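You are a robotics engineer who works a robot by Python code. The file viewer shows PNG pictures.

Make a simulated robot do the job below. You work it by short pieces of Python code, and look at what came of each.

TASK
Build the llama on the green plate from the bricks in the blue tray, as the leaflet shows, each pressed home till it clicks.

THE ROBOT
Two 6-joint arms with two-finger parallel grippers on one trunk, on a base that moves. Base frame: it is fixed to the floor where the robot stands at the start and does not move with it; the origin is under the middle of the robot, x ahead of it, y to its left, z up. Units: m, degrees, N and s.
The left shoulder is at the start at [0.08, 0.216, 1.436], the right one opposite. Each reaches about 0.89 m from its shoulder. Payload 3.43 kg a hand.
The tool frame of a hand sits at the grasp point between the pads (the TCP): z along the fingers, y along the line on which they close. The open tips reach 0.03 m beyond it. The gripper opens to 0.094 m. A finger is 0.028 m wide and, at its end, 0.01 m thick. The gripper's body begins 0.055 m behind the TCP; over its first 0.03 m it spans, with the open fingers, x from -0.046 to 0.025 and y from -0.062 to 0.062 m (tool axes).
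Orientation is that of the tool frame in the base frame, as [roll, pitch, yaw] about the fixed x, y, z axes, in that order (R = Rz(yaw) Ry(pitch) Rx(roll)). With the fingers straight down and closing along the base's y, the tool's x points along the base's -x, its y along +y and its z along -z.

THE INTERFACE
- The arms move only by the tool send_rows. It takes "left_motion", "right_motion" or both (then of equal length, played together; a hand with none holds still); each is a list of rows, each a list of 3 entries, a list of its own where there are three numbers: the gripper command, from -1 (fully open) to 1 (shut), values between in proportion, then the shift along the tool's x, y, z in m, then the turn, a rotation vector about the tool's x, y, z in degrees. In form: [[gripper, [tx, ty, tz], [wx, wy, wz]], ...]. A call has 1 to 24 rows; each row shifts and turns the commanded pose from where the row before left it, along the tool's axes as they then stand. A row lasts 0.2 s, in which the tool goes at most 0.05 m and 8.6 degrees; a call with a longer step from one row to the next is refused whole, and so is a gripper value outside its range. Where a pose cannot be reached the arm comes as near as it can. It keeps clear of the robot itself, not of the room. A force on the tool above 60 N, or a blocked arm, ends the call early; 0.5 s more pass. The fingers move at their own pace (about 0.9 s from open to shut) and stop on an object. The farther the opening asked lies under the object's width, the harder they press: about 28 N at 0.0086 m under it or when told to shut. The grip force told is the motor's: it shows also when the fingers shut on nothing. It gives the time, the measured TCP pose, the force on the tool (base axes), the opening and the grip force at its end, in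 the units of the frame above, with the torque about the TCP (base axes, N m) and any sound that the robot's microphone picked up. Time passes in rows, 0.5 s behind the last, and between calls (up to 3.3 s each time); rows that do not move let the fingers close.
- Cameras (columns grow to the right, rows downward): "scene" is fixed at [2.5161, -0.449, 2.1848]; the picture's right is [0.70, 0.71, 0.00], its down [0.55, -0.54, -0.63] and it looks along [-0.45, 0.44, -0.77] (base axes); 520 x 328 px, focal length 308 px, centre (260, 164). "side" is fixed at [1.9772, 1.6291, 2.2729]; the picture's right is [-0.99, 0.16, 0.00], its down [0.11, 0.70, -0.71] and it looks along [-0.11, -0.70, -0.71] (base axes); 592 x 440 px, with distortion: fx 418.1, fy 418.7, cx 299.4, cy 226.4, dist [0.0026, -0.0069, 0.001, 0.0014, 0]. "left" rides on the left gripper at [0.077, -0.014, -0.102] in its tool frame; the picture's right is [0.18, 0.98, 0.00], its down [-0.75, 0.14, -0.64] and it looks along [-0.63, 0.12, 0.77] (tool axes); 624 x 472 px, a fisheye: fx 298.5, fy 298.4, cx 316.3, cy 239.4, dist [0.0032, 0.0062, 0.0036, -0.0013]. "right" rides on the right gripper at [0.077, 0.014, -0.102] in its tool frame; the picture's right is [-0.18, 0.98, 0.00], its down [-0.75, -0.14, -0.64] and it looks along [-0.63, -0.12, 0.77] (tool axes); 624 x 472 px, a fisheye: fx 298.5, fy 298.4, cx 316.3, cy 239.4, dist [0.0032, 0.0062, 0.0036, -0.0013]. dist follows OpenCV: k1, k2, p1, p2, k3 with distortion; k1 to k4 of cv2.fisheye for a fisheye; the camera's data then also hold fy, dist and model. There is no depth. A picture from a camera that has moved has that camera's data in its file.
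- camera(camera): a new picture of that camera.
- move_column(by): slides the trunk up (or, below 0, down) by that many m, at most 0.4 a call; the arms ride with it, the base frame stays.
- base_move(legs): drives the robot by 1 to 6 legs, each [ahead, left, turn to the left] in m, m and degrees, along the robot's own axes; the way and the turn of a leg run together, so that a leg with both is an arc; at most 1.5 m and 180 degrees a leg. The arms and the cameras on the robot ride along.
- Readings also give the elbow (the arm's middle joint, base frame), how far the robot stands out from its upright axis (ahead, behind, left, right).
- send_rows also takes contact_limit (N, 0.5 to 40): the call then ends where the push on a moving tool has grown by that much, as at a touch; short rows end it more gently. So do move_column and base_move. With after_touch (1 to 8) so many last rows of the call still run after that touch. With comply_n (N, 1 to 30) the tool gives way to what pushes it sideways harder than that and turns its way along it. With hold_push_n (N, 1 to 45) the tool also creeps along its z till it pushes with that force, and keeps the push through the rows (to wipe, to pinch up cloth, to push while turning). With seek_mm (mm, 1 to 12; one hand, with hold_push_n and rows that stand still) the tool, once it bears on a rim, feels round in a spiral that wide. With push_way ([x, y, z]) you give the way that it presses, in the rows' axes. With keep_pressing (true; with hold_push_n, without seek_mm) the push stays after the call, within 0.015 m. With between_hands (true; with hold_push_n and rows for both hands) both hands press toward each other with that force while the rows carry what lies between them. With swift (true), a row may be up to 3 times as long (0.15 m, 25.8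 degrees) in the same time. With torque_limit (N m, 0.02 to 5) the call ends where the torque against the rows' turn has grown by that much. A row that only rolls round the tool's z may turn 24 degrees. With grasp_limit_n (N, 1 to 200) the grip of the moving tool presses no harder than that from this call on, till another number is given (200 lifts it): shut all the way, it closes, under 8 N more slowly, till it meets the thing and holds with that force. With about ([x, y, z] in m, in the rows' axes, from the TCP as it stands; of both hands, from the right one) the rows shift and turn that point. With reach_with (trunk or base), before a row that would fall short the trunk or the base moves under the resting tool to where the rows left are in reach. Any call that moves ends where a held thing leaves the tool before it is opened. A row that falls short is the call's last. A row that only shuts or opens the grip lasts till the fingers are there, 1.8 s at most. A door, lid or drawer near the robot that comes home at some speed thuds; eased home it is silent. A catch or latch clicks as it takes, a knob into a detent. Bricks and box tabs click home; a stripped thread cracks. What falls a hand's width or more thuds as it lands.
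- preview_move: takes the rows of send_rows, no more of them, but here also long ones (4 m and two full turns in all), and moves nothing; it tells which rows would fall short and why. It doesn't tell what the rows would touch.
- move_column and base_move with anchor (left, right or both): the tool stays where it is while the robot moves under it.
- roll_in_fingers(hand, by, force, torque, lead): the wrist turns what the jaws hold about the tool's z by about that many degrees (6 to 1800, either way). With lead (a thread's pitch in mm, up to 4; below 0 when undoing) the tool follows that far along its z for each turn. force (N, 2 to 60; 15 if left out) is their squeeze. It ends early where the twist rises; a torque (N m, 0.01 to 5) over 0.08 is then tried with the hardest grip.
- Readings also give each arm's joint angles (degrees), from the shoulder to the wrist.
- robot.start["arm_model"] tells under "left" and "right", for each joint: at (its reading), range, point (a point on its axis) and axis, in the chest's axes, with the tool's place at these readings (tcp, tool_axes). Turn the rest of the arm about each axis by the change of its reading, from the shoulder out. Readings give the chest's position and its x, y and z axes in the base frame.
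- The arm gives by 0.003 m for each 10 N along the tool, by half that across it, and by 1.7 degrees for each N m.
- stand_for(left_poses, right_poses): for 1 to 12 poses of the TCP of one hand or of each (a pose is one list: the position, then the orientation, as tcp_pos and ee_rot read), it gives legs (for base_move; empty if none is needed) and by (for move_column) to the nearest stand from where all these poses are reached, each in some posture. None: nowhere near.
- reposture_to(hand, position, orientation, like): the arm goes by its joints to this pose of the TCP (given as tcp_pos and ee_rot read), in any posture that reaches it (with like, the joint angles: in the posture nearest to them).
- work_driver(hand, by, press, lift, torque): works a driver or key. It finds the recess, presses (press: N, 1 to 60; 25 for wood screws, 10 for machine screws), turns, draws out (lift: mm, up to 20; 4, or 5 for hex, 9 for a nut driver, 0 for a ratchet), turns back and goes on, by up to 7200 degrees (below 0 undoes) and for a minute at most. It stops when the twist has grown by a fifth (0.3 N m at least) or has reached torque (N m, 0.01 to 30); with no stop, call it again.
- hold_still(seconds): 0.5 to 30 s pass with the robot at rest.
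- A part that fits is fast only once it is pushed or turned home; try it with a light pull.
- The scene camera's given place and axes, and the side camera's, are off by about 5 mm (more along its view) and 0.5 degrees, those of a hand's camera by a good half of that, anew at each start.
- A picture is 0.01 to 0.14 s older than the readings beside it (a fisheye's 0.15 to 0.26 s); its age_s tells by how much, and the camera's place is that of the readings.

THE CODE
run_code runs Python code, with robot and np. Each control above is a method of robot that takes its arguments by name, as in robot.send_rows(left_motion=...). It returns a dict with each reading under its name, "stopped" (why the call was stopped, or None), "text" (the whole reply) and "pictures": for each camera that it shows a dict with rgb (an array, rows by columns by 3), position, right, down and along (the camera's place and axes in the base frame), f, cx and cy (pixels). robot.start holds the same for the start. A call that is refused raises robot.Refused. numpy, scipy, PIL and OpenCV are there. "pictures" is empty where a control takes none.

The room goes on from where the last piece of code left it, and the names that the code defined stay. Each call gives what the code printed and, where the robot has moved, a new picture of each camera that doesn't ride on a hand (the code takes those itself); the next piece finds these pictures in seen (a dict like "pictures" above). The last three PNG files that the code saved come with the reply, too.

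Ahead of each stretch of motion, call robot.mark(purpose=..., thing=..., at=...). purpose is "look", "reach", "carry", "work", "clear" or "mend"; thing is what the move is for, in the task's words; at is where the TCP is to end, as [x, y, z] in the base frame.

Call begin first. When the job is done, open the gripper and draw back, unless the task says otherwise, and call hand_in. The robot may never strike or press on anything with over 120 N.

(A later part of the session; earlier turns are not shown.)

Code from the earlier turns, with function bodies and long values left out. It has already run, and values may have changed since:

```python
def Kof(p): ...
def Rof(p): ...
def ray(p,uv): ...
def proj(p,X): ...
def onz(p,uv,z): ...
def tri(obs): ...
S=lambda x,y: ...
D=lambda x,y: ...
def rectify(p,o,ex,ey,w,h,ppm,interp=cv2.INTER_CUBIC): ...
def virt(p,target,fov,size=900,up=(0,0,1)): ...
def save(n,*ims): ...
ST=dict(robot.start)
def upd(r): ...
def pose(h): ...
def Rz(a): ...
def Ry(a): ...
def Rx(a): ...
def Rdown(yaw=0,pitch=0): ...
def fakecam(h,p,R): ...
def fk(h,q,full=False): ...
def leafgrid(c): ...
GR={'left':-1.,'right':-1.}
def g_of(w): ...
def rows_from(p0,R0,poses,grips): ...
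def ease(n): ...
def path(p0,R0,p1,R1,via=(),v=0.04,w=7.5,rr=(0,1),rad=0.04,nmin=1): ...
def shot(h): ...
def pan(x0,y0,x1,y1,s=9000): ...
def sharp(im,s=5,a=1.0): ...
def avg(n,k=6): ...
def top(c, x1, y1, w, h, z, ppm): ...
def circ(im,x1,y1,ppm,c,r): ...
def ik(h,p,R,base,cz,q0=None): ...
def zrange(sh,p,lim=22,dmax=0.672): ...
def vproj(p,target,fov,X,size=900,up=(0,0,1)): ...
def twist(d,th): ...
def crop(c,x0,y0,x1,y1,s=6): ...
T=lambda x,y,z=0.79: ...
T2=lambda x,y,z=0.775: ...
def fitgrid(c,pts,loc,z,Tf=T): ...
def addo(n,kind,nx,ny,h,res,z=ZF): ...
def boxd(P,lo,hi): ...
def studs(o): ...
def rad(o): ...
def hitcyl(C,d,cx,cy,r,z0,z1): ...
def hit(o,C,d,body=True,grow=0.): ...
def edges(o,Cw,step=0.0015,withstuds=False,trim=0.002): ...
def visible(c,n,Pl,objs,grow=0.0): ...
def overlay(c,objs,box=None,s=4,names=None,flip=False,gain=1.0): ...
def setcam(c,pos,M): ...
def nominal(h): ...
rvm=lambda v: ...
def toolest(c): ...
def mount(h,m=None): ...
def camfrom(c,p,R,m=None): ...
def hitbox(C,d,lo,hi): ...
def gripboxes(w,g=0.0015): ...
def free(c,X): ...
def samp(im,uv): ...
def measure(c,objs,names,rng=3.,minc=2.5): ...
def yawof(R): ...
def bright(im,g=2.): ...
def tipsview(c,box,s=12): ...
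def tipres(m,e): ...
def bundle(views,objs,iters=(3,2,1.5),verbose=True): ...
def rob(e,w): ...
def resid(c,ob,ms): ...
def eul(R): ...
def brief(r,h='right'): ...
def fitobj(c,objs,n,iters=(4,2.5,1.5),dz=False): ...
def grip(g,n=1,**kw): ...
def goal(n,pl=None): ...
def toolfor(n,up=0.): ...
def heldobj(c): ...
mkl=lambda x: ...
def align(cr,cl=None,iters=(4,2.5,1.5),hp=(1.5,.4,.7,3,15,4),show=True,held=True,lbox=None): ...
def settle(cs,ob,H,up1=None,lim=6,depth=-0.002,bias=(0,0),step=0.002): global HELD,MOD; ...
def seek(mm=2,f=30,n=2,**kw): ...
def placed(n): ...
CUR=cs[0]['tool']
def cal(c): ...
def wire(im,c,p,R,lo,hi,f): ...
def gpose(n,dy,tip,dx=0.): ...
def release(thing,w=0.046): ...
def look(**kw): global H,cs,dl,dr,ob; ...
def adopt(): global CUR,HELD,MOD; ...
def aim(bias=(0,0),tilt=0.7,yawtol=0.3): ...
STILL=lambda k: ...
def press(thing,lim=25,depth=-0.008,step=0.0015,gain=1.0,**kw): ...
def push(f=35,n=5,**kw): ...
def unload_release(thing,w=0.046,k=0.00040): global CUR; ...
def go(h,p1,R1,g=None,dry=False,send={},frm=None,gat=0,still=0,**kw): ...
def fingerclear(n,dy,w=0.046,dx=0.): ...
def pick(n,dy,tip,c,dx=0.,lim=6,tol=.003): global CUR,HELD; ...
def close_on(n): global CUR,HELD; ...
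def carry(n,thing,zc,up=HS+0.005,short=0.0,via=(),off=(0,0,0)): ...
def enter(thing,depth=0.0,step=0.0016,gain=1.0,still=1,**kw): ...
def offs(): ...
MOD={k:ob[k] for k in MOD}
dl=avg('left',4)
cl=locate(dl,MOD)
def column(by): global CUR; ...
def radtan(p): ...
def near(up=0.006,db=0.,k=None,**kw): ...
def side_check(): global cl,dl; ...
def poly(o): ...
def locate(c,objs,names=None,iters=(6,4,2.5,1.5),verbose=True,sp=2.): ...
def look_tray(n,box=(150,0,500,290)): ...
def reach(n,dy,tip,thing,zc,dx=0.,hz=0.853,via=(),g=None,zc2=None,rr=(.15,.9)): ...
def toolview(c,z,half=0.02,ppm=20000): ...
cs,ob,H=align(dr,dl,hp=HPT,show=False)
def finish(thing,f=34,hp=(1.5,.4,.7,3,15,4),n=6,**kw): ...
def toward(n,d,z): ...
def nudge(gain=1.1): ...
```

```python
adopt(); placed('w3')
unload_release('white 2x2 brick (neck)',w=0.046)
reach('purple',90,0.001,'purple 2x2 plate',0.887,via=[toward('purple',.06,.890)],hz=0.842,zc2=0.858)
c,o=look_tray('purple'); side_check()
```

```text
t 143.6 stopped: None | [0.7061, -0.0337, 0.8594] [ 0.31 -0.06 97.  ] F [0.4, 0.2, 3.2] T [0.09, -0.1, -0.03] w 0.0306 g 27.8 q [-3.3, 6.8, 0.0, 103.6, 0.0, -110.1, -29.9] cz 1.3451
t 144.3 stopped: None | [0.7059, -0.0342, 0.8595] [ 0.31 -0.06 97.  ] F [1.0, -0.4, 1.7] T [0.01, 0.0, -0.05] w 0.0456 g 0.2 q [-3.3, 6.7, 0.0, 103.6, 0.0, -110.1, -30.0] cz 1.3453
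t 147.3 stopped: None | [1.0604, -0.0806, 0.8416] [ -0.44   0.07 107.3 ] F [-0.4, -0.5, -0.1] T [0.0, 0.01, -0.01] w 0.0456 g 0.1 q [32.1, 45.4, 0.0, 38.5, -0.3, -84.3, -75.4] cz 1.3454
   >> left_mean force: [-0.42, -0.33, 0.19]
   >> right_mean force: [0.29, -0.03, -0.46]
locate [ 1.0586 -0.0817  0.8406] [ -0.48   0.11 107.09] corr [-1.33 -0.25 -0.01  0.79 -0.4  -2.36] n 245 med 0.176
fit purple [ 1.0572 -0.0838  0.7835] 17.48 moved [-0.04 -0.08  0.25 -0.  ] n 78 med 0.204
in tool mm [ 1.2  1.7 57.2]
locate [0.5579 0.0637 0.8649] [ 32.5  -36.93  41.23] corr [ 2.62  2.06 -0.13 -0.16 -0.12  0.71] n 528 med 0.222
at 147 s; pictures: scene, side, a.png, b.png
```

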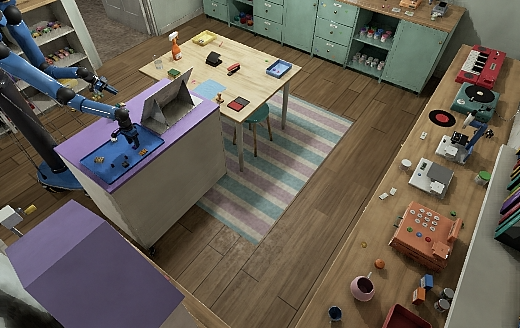

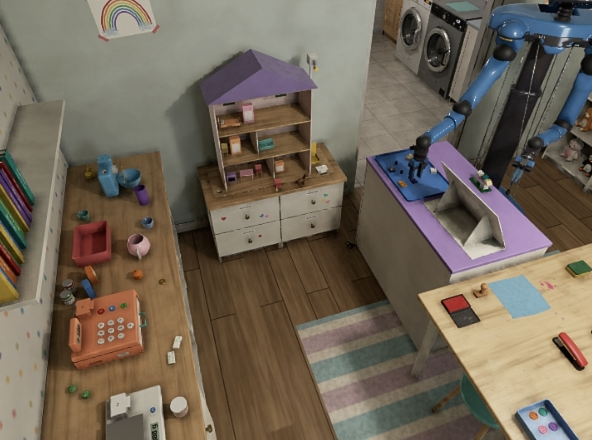

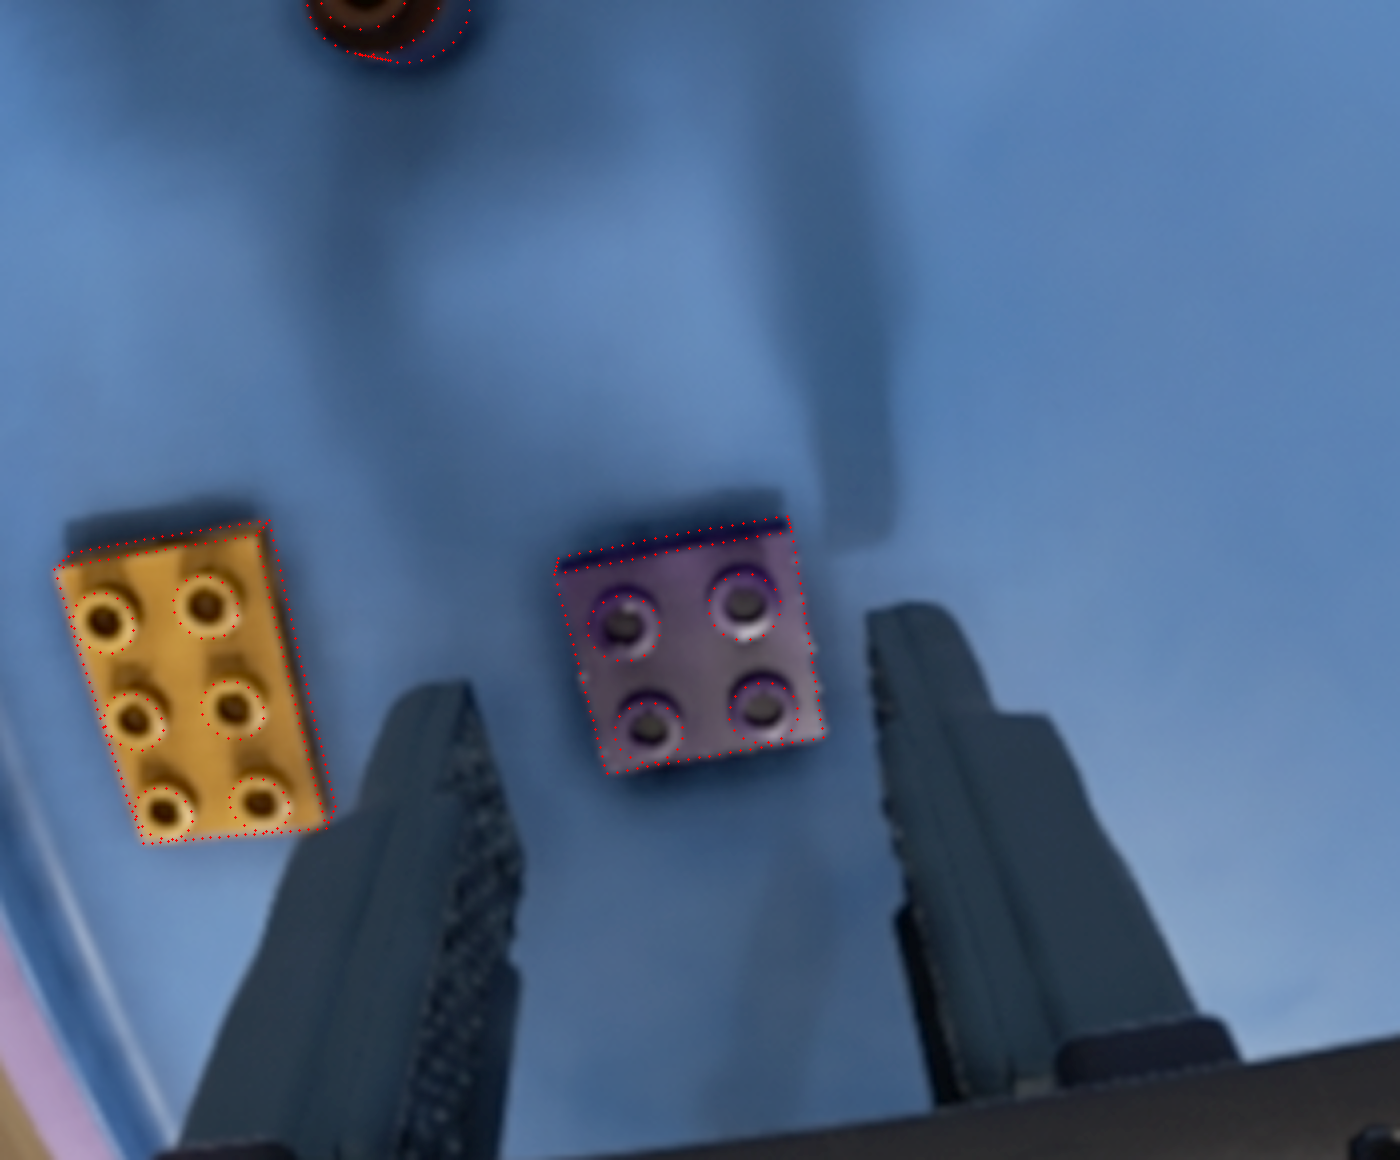

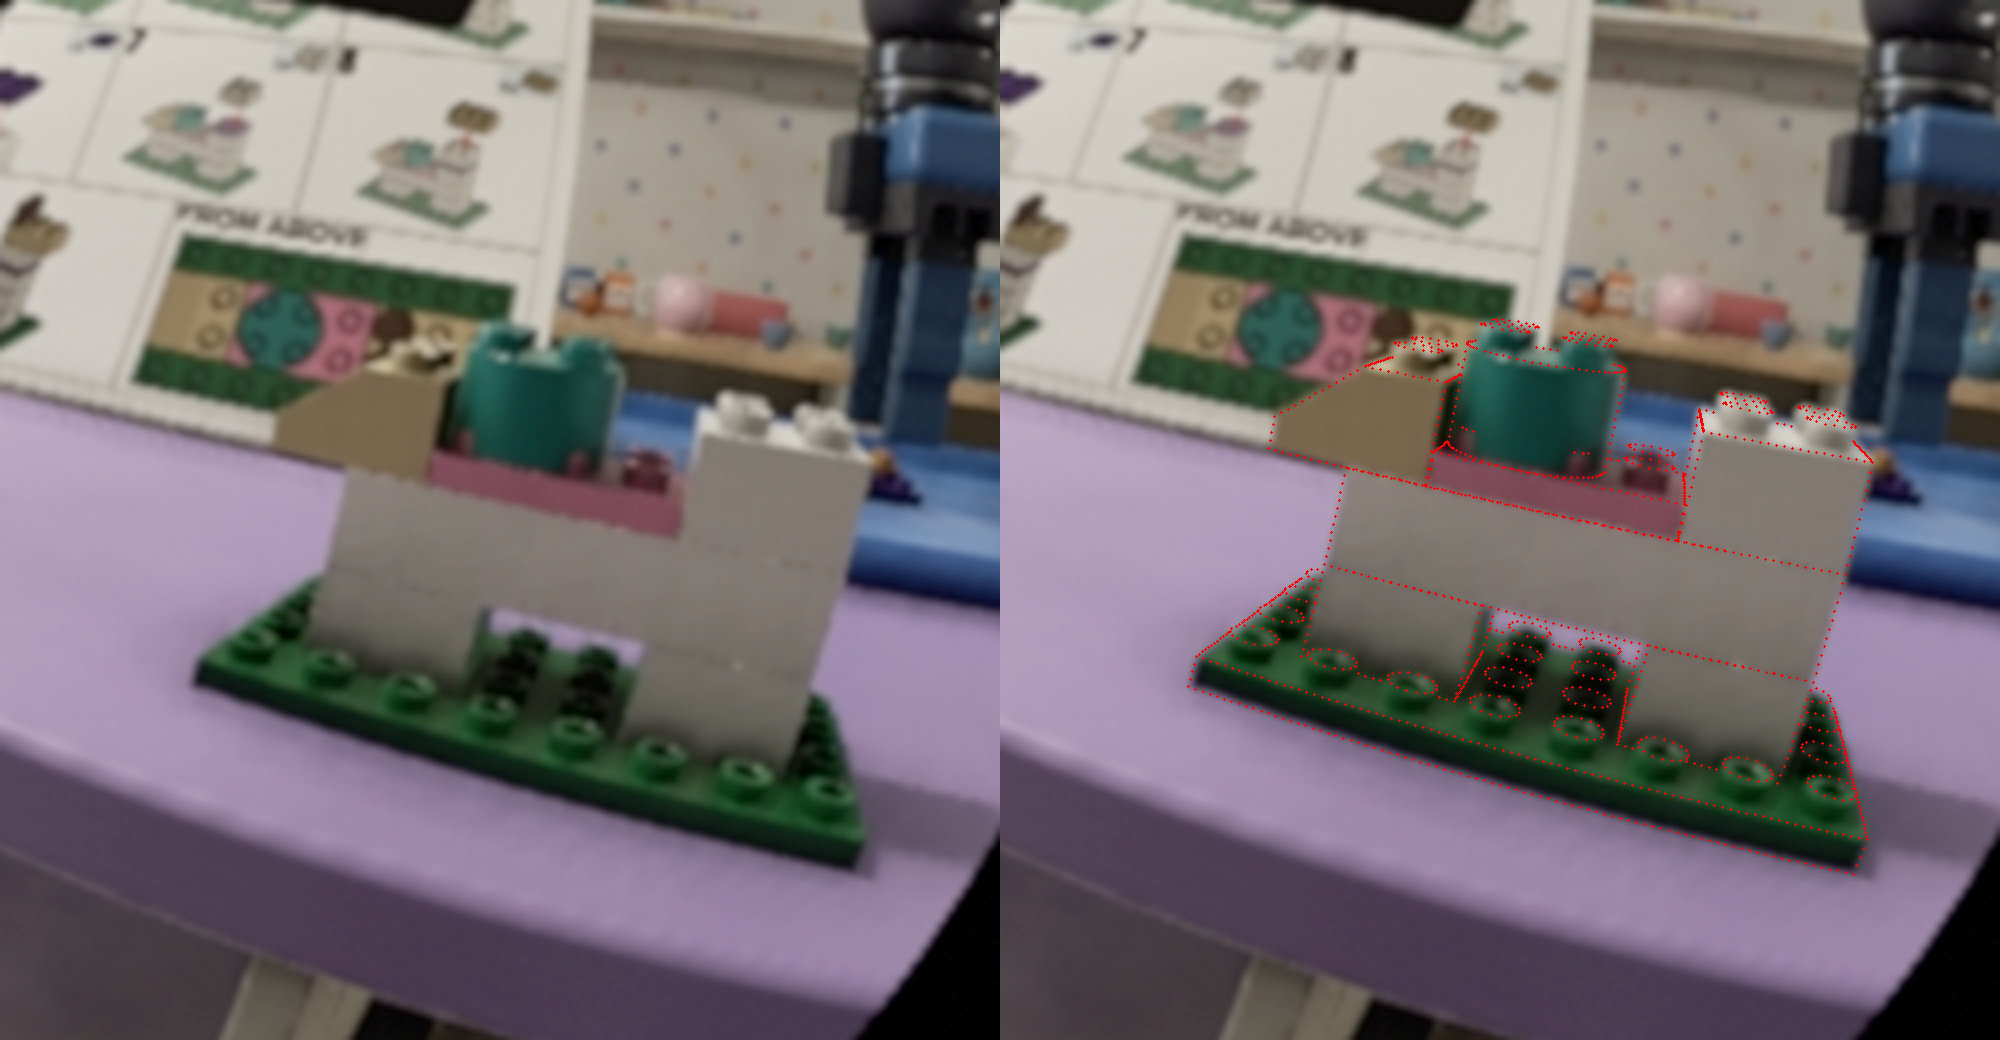

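```python
def shift_from_left():
    d=(toolest(dl)[0]-cl['tool'][0])*[1,1,0]
    for o in MOD.values(): o['p']=o['p']+d
    print('plate shift',d*1000,MOD['plate']['p'],yawof(MOD['plate']['R']))
shift_from_left()
b=pick('purple',90,0.001,c,lim=4)
robot.mark(purpose='carry',thing='purple 2x2 plate',at=toolfor('purple')[0].tolist())
r=column(0.065)
assert not r['stopped'] and r['right_width']>0.028
carry('purple','purple 2x2 plate',0.885,up=0.011)
look(hp=(1.5,.4,.7,10,15,4),lbox=(20,20,270,280))
```

```text
plate shift [-2.6181 -2.0649  0.    ] [ 0.6999 -0.0024  0.7804] -82.76929850818756
t 148.8 stopped: None | [1.056, -0.0853, 0.8152] [  0.16   0.16 107.7 ] F [-0.1, -0.1, -0.4] T [-0.02, 0.0, -0.03] w 0.0456 g 0.1 q [32.3, 46.0, 0.0, 32.6, 0.3, -78.7, -76.3] cz 1.3454
locate [ 1.056  -0.0843  0.8171] [  0.22   0.07 107.6 ] corr [ 0.02  0.89  1.26  1.32 -1.34 -1.49] n 239 med 0.165
fit purple [ 1.0572 -0.0839  0.7835] 17.44 moved [-0.   -0.1  -0.04 -0.  ] n 63 med 0.281
in tool mm [ 0.1 -1.3 33.6]
t 150.0 stopped: None | [1.056, -0.0857, 0.8156] [  0.13   0.25 107.7 ] F [0.0, 0.1, 0.2] T [-0.05, 0.01, -0.02] w 0.0315 g 27.8 q [32.4, 45.9, 0.0, 32.8, 0.3, -78.8, -76.3] cz 1.3454
   >> left_mean force: [0.04, -0.08, 0.07]
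   >> right_mean force: [0.06, 0.15, 0.01]
locate [ 1.056  -0.0847  0.8156] [  0.2    0.08 107.61] corr [ 0.08  0.89 -0.62  1.41 -2.22 -1.31] n 193 med 0.155
held [-0.0003  0.      0.0321]
t 151.6 stopped: None | [1.0558, -0.084, 0.8815] [  0.16   0.16 107.7 ] F [-0.8, -0.2, 0.4] T [0.08, -0.01, -0.02] w 0.0314 g 28.5 q [32.3, 45.8, 0.0, 33.1, 0.3, -79.0, -76.2] cz 1.4094
t 154.2 stopped: None | [0.7069, -0.0376, 0.8891] [-0.19 -0.13 97.5 ] F [-0.4, -0.2, 0.3] T [-0.01, 0.0, -0.01] w 0.0314 g 28.2 q [-3.1, 5.6, 0.0, 98.6, -0.1, -104.3, -30.6] cz 1.4093
   >> left_mean force: [0.17, 0.28, -0.6]
   >> right_mean force: [0.13, -0.18, -0.03]
tool [-0.48  0.5   0.25 -0.01 -0.38  0.05] left [ 0.89 -0.93  0.25  1.27 -0.2  -0.22] 
held [ 0.61 -0.29  0.2  -3.47 12.76  0.76] plate [ 0.86 -0.76 -8.37]
{'plate': (78, 0.16), 'w1': (44, 0.15), 'body': (45, 0.69), 'pink': (5, 0.64), 'slope': (1, 0.31), 'teal': (44, 0.48), 'w3': (56, 0.18), 'purple': (57, 0.26)}
{'plate': (203, 0.19), 'w4': (38, 0.51), 'w1': (17, 0.3), 'body': (107, 0.22), 'pink': (78, 0.16), 'slope': (56, 0.4), 'teal': (43, 0.34), 'w3': (39, 0.23), 'purple': (12, 1.47)}
offset in plate frame mm [ 2.22  1.95 12.74] rot deg [-0.15 -0.93  0.69]
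at 154 s; pictures: scene, side, a.png
```

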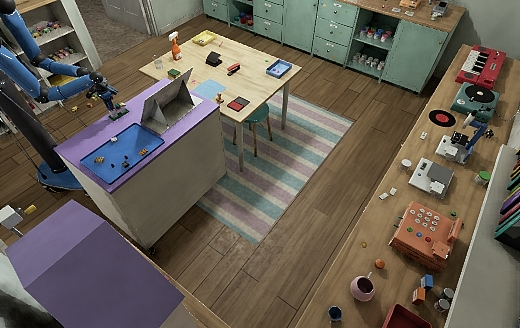

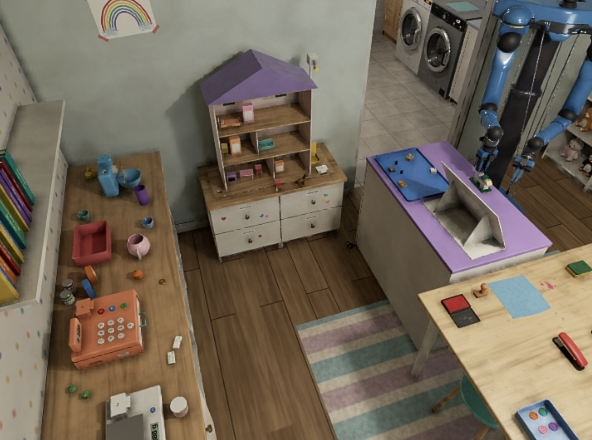

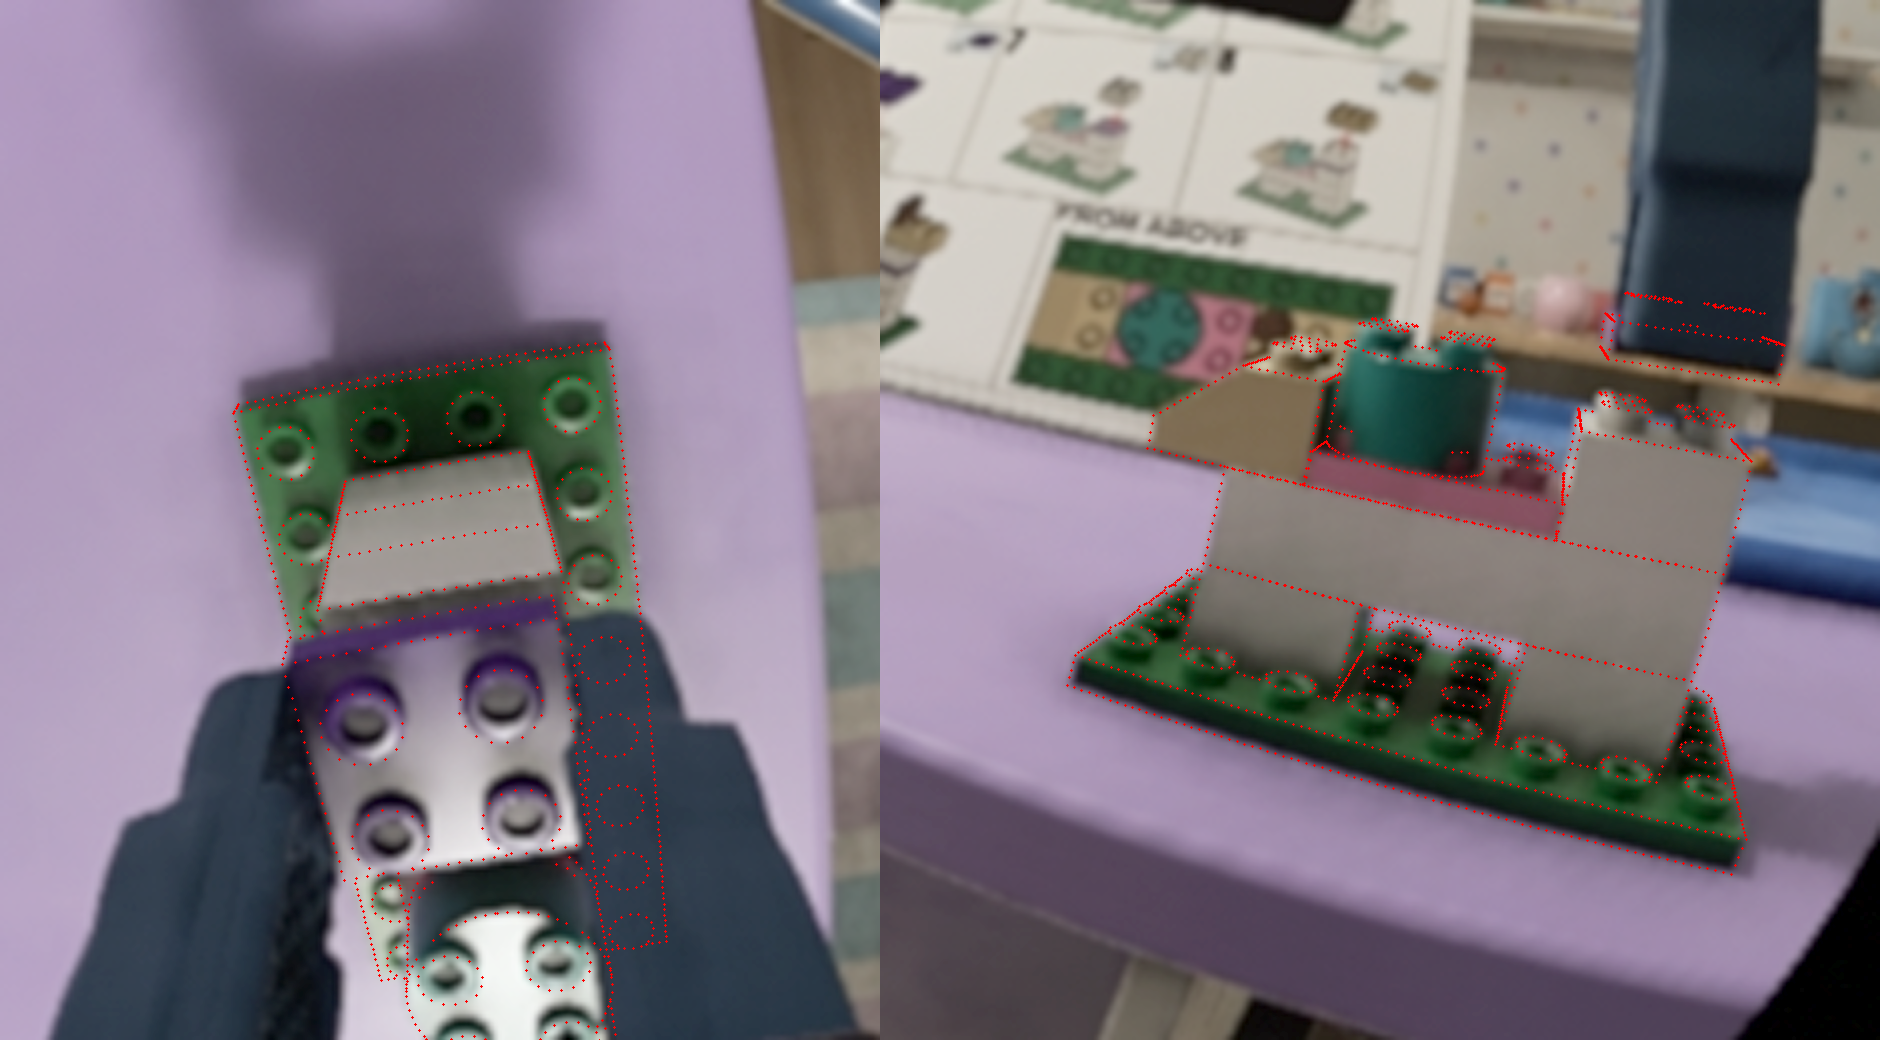

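```python
LB=(20,20,270,280)
def look(**kw):
    global dr,dl,cs,ob,H
    kw.setdefault('lbox',LB); dr=avg('right',4);dl=avg('left',4); cs,ob,H=align(dr,dl,**kw)
def home_in(hp=(.7,.3,.5,3,8,3),up=0.0048,tgt=(0.,0.2),tol=0.65):
    tgt=np.array(tgt); e=offs()[:2]-tgt; e=e*min(.25,0.9/np.linalg.norm(e))
    near(up+0.0008,bias=(tgt+e)/1000,tilt=1.2,yawtol=.6); look(hp=hp)
    for i in range(2):
        if np.hypot(*(offs()[:2]-tgt))<tol: break
        near(up,bias=(tgt+.15*(offs()[:2]-tgt))/1000,tilt=1.2,yawtol=.8); look(hp=hp)
    return np.hypot(*(offs()[:2]-tgt))<tol
if home_in(): r=finish('purple 2x2 plate',gain=0.7,bias=(-.0002,.0003),hp=(.7,.3,.5,3,8,3))
```

```text
need rad,tan mm 0.8 1.96
t 155.6 stopped: None | [0.7033, -0.0345, 0.8809] [-0.21  0.07 97.  ] F [0.2, -0.3, 0.1] T [0.01, -0.03, -0.05] w 0.0314 g 28.1 q [-3.6, 5.4, 0.0, 97.1, -0.1, -102.7, -29.5] cz 1.4093
   >> left_mean force: [0.22, 0.43, 0.04]
   >> right_mean force: [-0.07, 0.11, 0.17]
tool [-0.63  0.2   0.62 -0.   -1.7   0.45] left [ 1.31 -0.48  0.4   2.08 -0.49 -0.52] 
held [-0.08 -0.08  0.17 -0.2   1.05  0.46] plate [-0.24  0.59 -6.78]
{'plate': (65, 0.14), 'w1': (44, 0.12), 'body': (36, 0.54), 'pink': (16, 0.51), 'teal': (58, 0.4), 'w3': (49, 0.25), 'purple': (52, 0.18)}
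{'plate': (205, 0.18), 'w4': (36, 0.37), 'w1': (17, 0.27), 'body': (104, 0.19), 'pink': (78, 0.17), 'slope': (56, 0.44), 'teal': (43, 0.32), 'w3': (41, 0.24), 'purple': (21, 0.79)}
offset in plate frame mm [ 0.13 -1.13  3.95] rot deg [-0.16 -0.99  0.59]
need rad,tan mm 0.64 -0.94
t 156.4 stopped: None | [0.7043, -0.0331, 0.881] [-0.11  0.09 96.9 ] F [-0.3, 0.1, 0.8] T [0.03, 0.02, 0.04] w 0.0314 g 28.0 q [-3.5, 5.7, 0.0, 96.9, -0.1, -102.8, -29.6] cz 1.4093
   >> left_mean force: [0.1, -0.26, 0.17]
   >> right_mean force: [-0.53, 0.06, -0.3]
tool [-0.51  0.29  0.3  -0.43 -0.96  0.3 ] left [ 1.07 -0.58  0.39  1.92 -0.55 -0.48] 
held [-0.09 -0.06  0.14 -0.19  0.14  0.51] plate [-0.2  -0.11  0.78]
{'plate': (72, 0.13), 'w1': (43, 0.17), 'body': (37, 0.67), 'pink': (6, 0.36), 'teal': (53, 0.29), 'w3': (51, 0.25), 'purple': (53, 0.27)}
{'plate': (203, 0.18), 'w4': (35, 0.46), 'w1': (16, 0.32), 'body': (108, 0.21), 'pink': (78, 0.15), 'slope': (56, 0.38), 'teal': (43, 0.31), 'w3': (44, 0.24), 'purple': (22, 0.73)}
offset in plate frame mm [-1.3   0.49  4.57] rot deg [-0.2  -0.96  0.46]
need rad,tan mm -1.08 -0.32
t 157.3 stopped: None | [0.7038, -0.0329, 0.8817] [-0.11  0.09 97.  ] F [0.5, 0.7, 0.8] T [0.04, 0.02, -0.02] w 0.0314 g 27.6 q [-3.6, 5.6, 0.0, 97.2, -0.1, -103.0, -29.6] cz 1.4093
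   >> left_mean force: [0.12, -0.22, 0.5]
   >> right_mean force: [-0.21, 0.09, 0.2]
tool [-0.56  0.19  0.38  0.07 -1.63  0.36] left [ 1.13 -0.41  0.39  1.87 -0.52 -0.43] 
held [-0.03 -0.08  0.06 -0.15 -0.56  0.36] plate [ 0.12  0.18 -2.08]
{'plate': (72, 0.14), 'w1': (44, 0.16), 'body': (35, 0.28), 'pink': (13, 0.37), 'teal': (60, 0.37), 'w3': (49, 0.26), 'purple': (52, 0.23)}
{'plate': (204, 0.19), 'w4': (28, 0.15), 'w1': (18, 0.3), 'body': (107, 0.18), 'pink': (76, 0.11), 'slope': (55, 0.42), 'teal': (43, 0.33), 'w3': (51, 0.37), 'purple': (32, 0.63)}
offset in plate frame mm [-0.72 -0.27  5.37] rot deg [-0.17 -0.94  0.6 ]
at 157 s; pictures: scene, side, a.png
```

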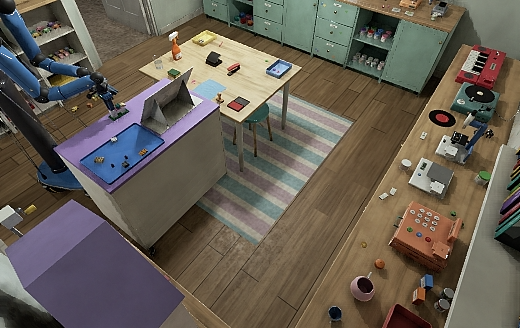

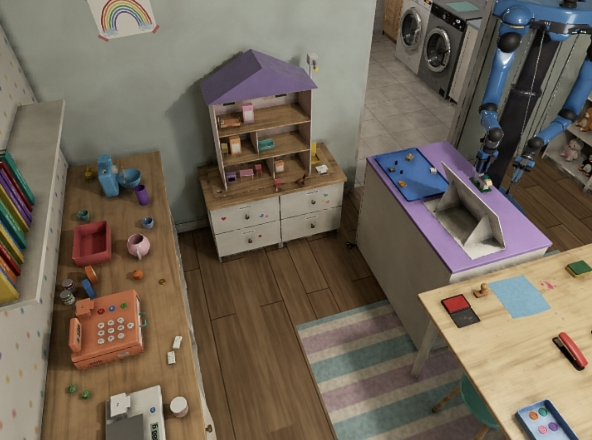

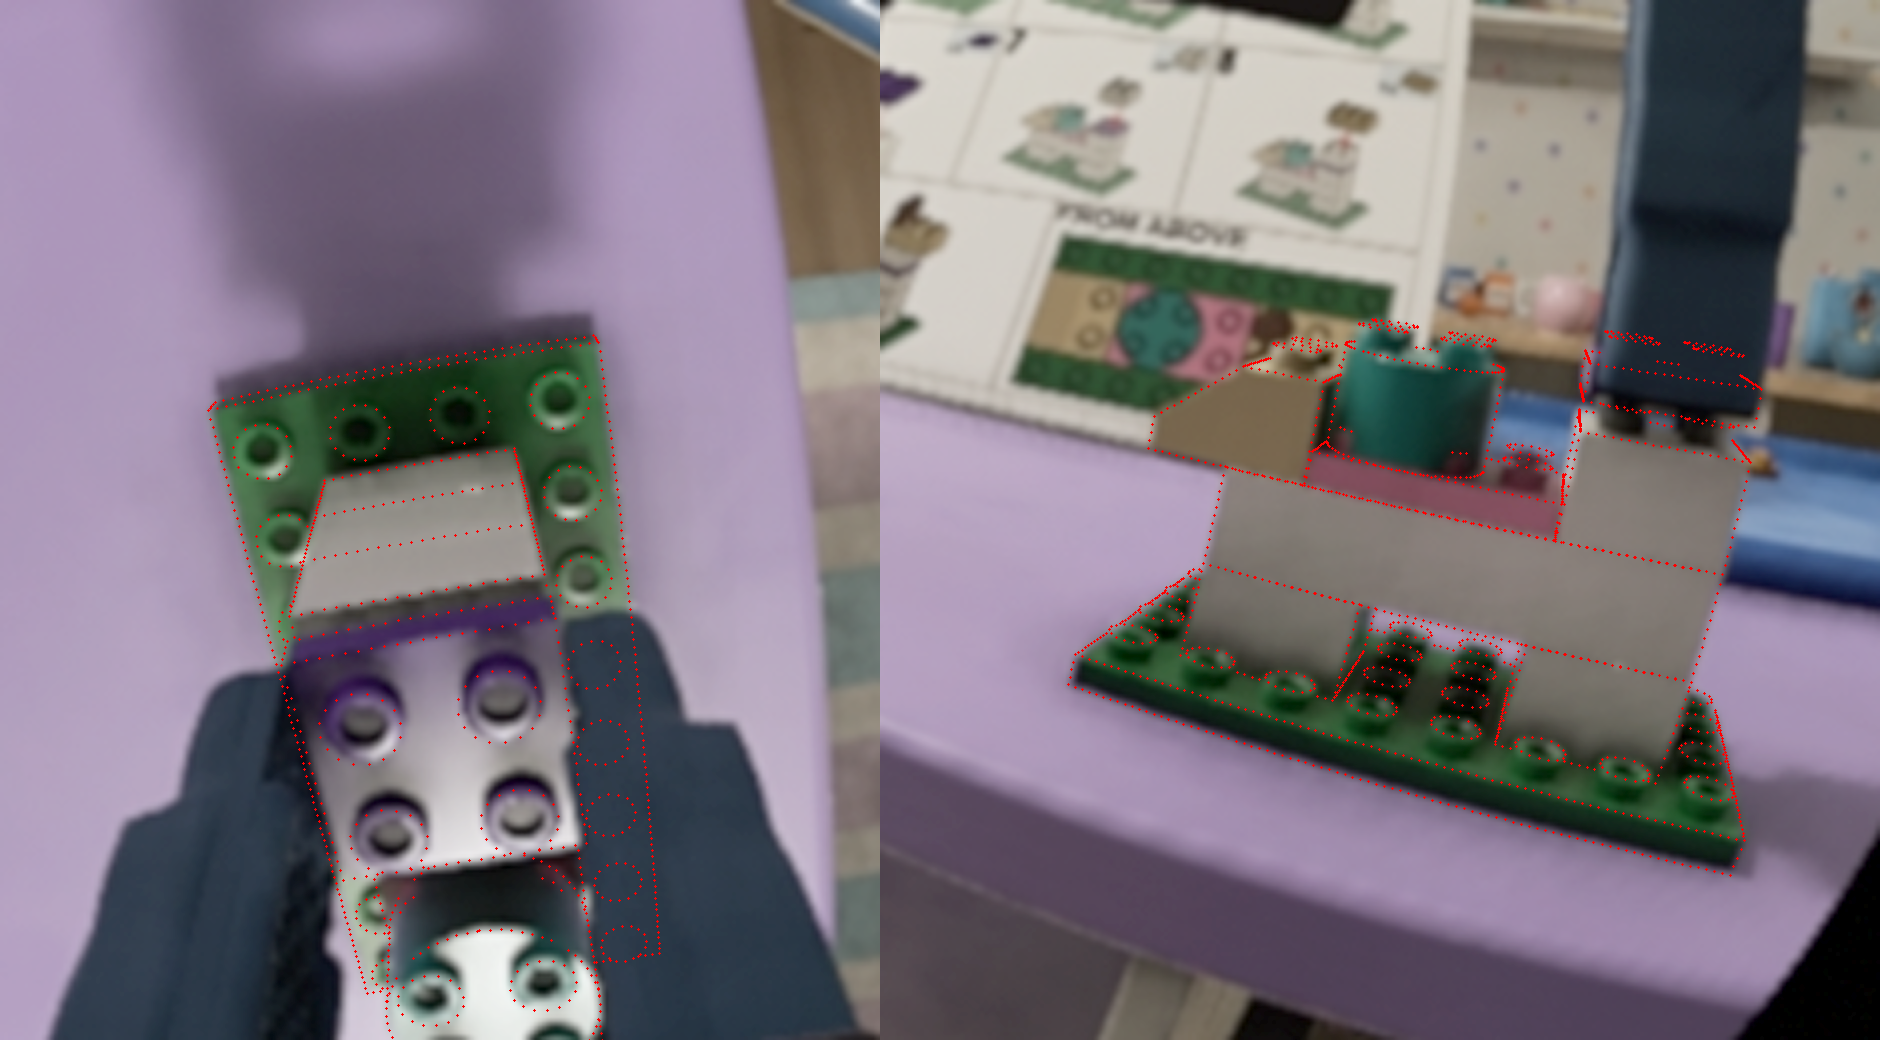

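```python
def finish(thing,f=34,hp=(.7,.3,.5,3,8,3),n=6,gain=1.0,bias=(-.0003,.0003)):
    r=enter(thing,tilt=1.3,yawtol=.9,gain=gain,bias=bias); look(hp=hp)
    if np.hypot(*(offs()[:2]-[-.3,.1]))<0.7 or offs()[2]<2.9:
        adopt(); r=push(f,n); look(hp=(1,.3,1.5,3,15,2))
    return r
r=finish('purple 2x2 plate')
```

```text
t 158.6 stopped: None | [0.7046, -0.0345, 0.8785] [ 0.02 -0.2  96.9 ] F [0.5, 0.7, 7.4] T [0.03, -0.06, -0.01] w 0.0314 g 28.4 q [-3.5, 5.4, 0.0, 96.8, -0.1, -102.1, -29.7] cz 1.4092
tool [-0.75  0.25  0.37 -0.28  0.14  0.34] left [ 1.5  -0.45  0.28  2.03 -0.48 -0.29] 
held [-0.09 -0.03  0.13 -0.09 -0.98  0.4 ] plate [ 0.33 -0.53 -0.8 ]
{'plate': (72, 0.11), 'w1': (50, 0.18), 'body': (41, 0.62), 'pink': (7, 0.57), 'teal': (55, 0.26), 'w3': (51, 0.19), 'purple': (42, 0.27)}
{'plate': (205, 0.17), 'w4': (30, 0.23), 'w1': (13, 0.22), 'body': (104, 0.21), 'pink': (78, 0.18), 'slope': (56, 0.54), 'teal': (43, 0.25), 'w3': (45, 0.22), 'purple': (35, 0.58)}
offset in plate frame mm [-0.54  0.43  1.98] rot deg [-0.04 -0.72  0.52]
t 160.2 stopped: None | [0.7035, -0.0345, 0.8707] [ 0.25 -0.37 96.8 ] F [0.3, -3.4, 28.0] T [-0.1, 0.0, -0.05] w 0.0318 g 28.2 q [-3.5, 5.4, 0.0, 95.1, -0.3, -100.2, -29.4] cz 1.4098
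   >> left_mean force: [0.24, 0.07, -0.06]
   >> right_mean force: [0.87, -1.93, 23.46]
   >> heard: click
tool [-0.2   0.08  1.1  -0.22  0.1   0.04] left [ 0.43 -0.18 -0.2   0.47 -0.18 -0.04] 
held [ 0.22  0.2   2.16 -0.12  0.8   0.25] plate [-0.3   0.17  2.76]
{'plate': (70, 0.13), 'w1': (44, 0.14), 'body': (36, 0.32), 'pink': (12, 0.48), 'teal': (33, 0.42), 'w3': (62, 0.2), 'purple': (30, 0.1)}
{'plate': (205, 0.16), 'w4': (38, 0.26), 'w1': (16, 0.32), 'body': (113, 0.21), 'pink': (65, 0.15), 'slope': (56, 0.52), 'teal': (43, 0.23), 'w3': (23, 0.5), 'purple': (25, 0.36)}
offset in plate frame mm [-0.46  0.25 -7.7 ] rot deg [ 0.24 -0.52  0.18]
at 160 s; pictures: scene, side, a.png
```

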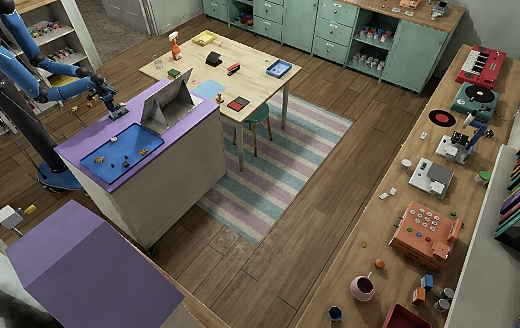

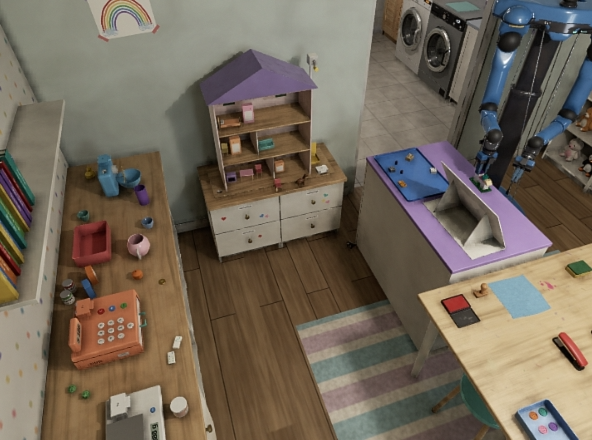

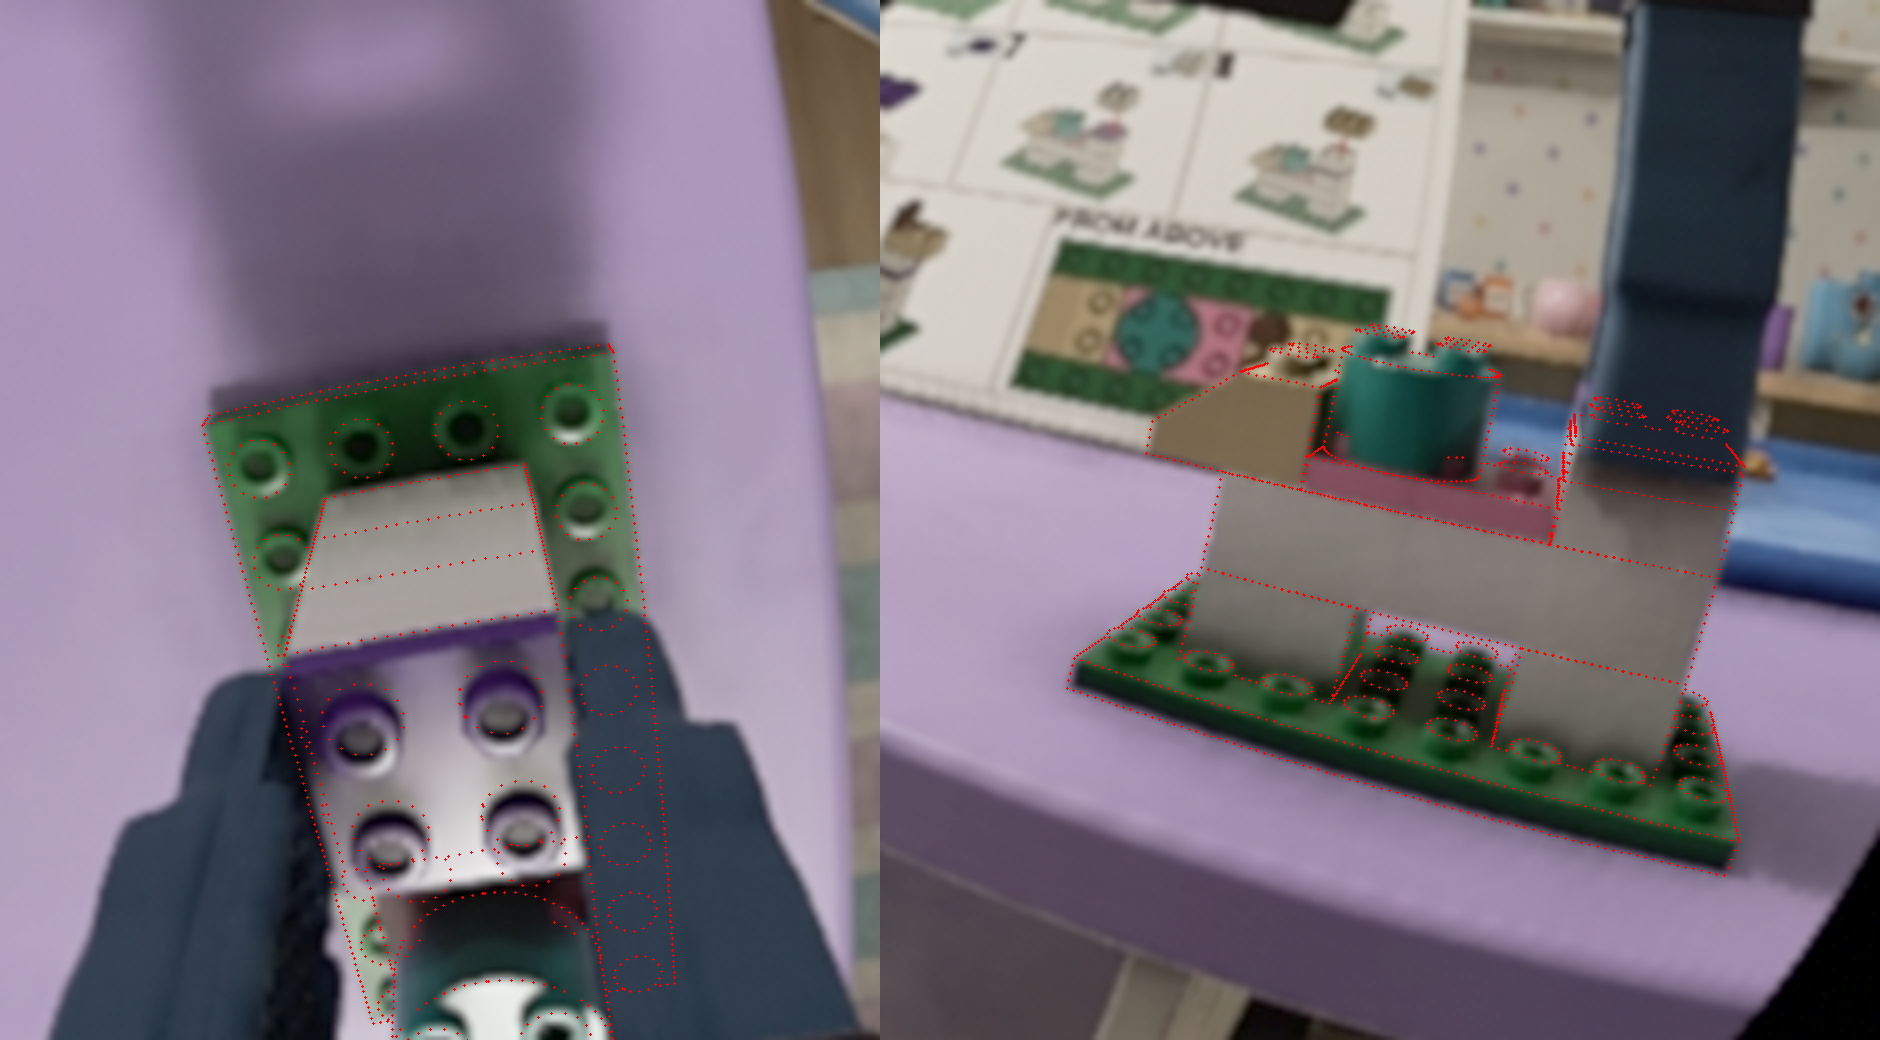

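```python
MOD={k:ob[k] for k in MOD}; placed('purple')
unload_release('purple 2x2 plate',w=0.043)
reach('w2',180,0.007,'white 2x2 brick (upper neck)',0.902,dx=0.0045,via=[toward('w2',.07,.90)])
c,o=look_tray('w2'); side_check()
```

```text
t 160.7 stopped: None | [0.7037, -0.0328, 0.8717] [ 0.04 -0.3  96.7 ] F [0.7, 0.2, 3.3] T [0.16, -0.09, -0.12] w 0.0311 g 28.0 q [-3.5, 5.3, 0.0, 95.6, -0.2, -100.6, -29.4] cz 1.4089
t 161.6 stopped: None | [0.7037, -0.0348, 0.8708] [-0.31  0.06 96.8 ] F [-0.2, -0.8, 0.2] T [-0.02, 0.02, -0.01] w 0.0432 g 0.1 q [-3.5, 5.3, 0.0, 95.5, 0.0, -101.0, -29.5] cz 1.409
t 165.1 stopped: None | [0.9258, -0.1496, 0.8518] [  0.08  -0.12 168.9 ] F [0.2, -0.2, -0.5] T [-0.02, -0.03, 0.01] w 0.0432 g 0.0 q [30.6, 14.1, 0.0, 80.9, -0.1, -94.8, -135.6] cz 1.409
   >> left_mean force: [0.1, -0.46, 0.01]
   >> right_mean force: [0.19, -0.16, -0.37]
locate [ 0.9246 -0.1497  0.8525] [  0.12  -0.18 168.91] corr [-0.87 -0.2   0.22  0.06  0.14 -0.02] n 110 med 0.154
fit w2 [ 0.9198 -0.1475  0.7835] -11.01 moved [-0.    0.   -0.03 -0.  ] n 103 med 0.174
in tool mm [-5.3 -1.  69.1]
locate [0.5565 0.062  0.8651] [ 32.51 -36.97  41.02] corr [ 1.68  0.16 -0.14  1.74 -0.27 -0.22] n 567 med 0.197
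at 165 s; pictures: scene, side, a.png, b.png
```

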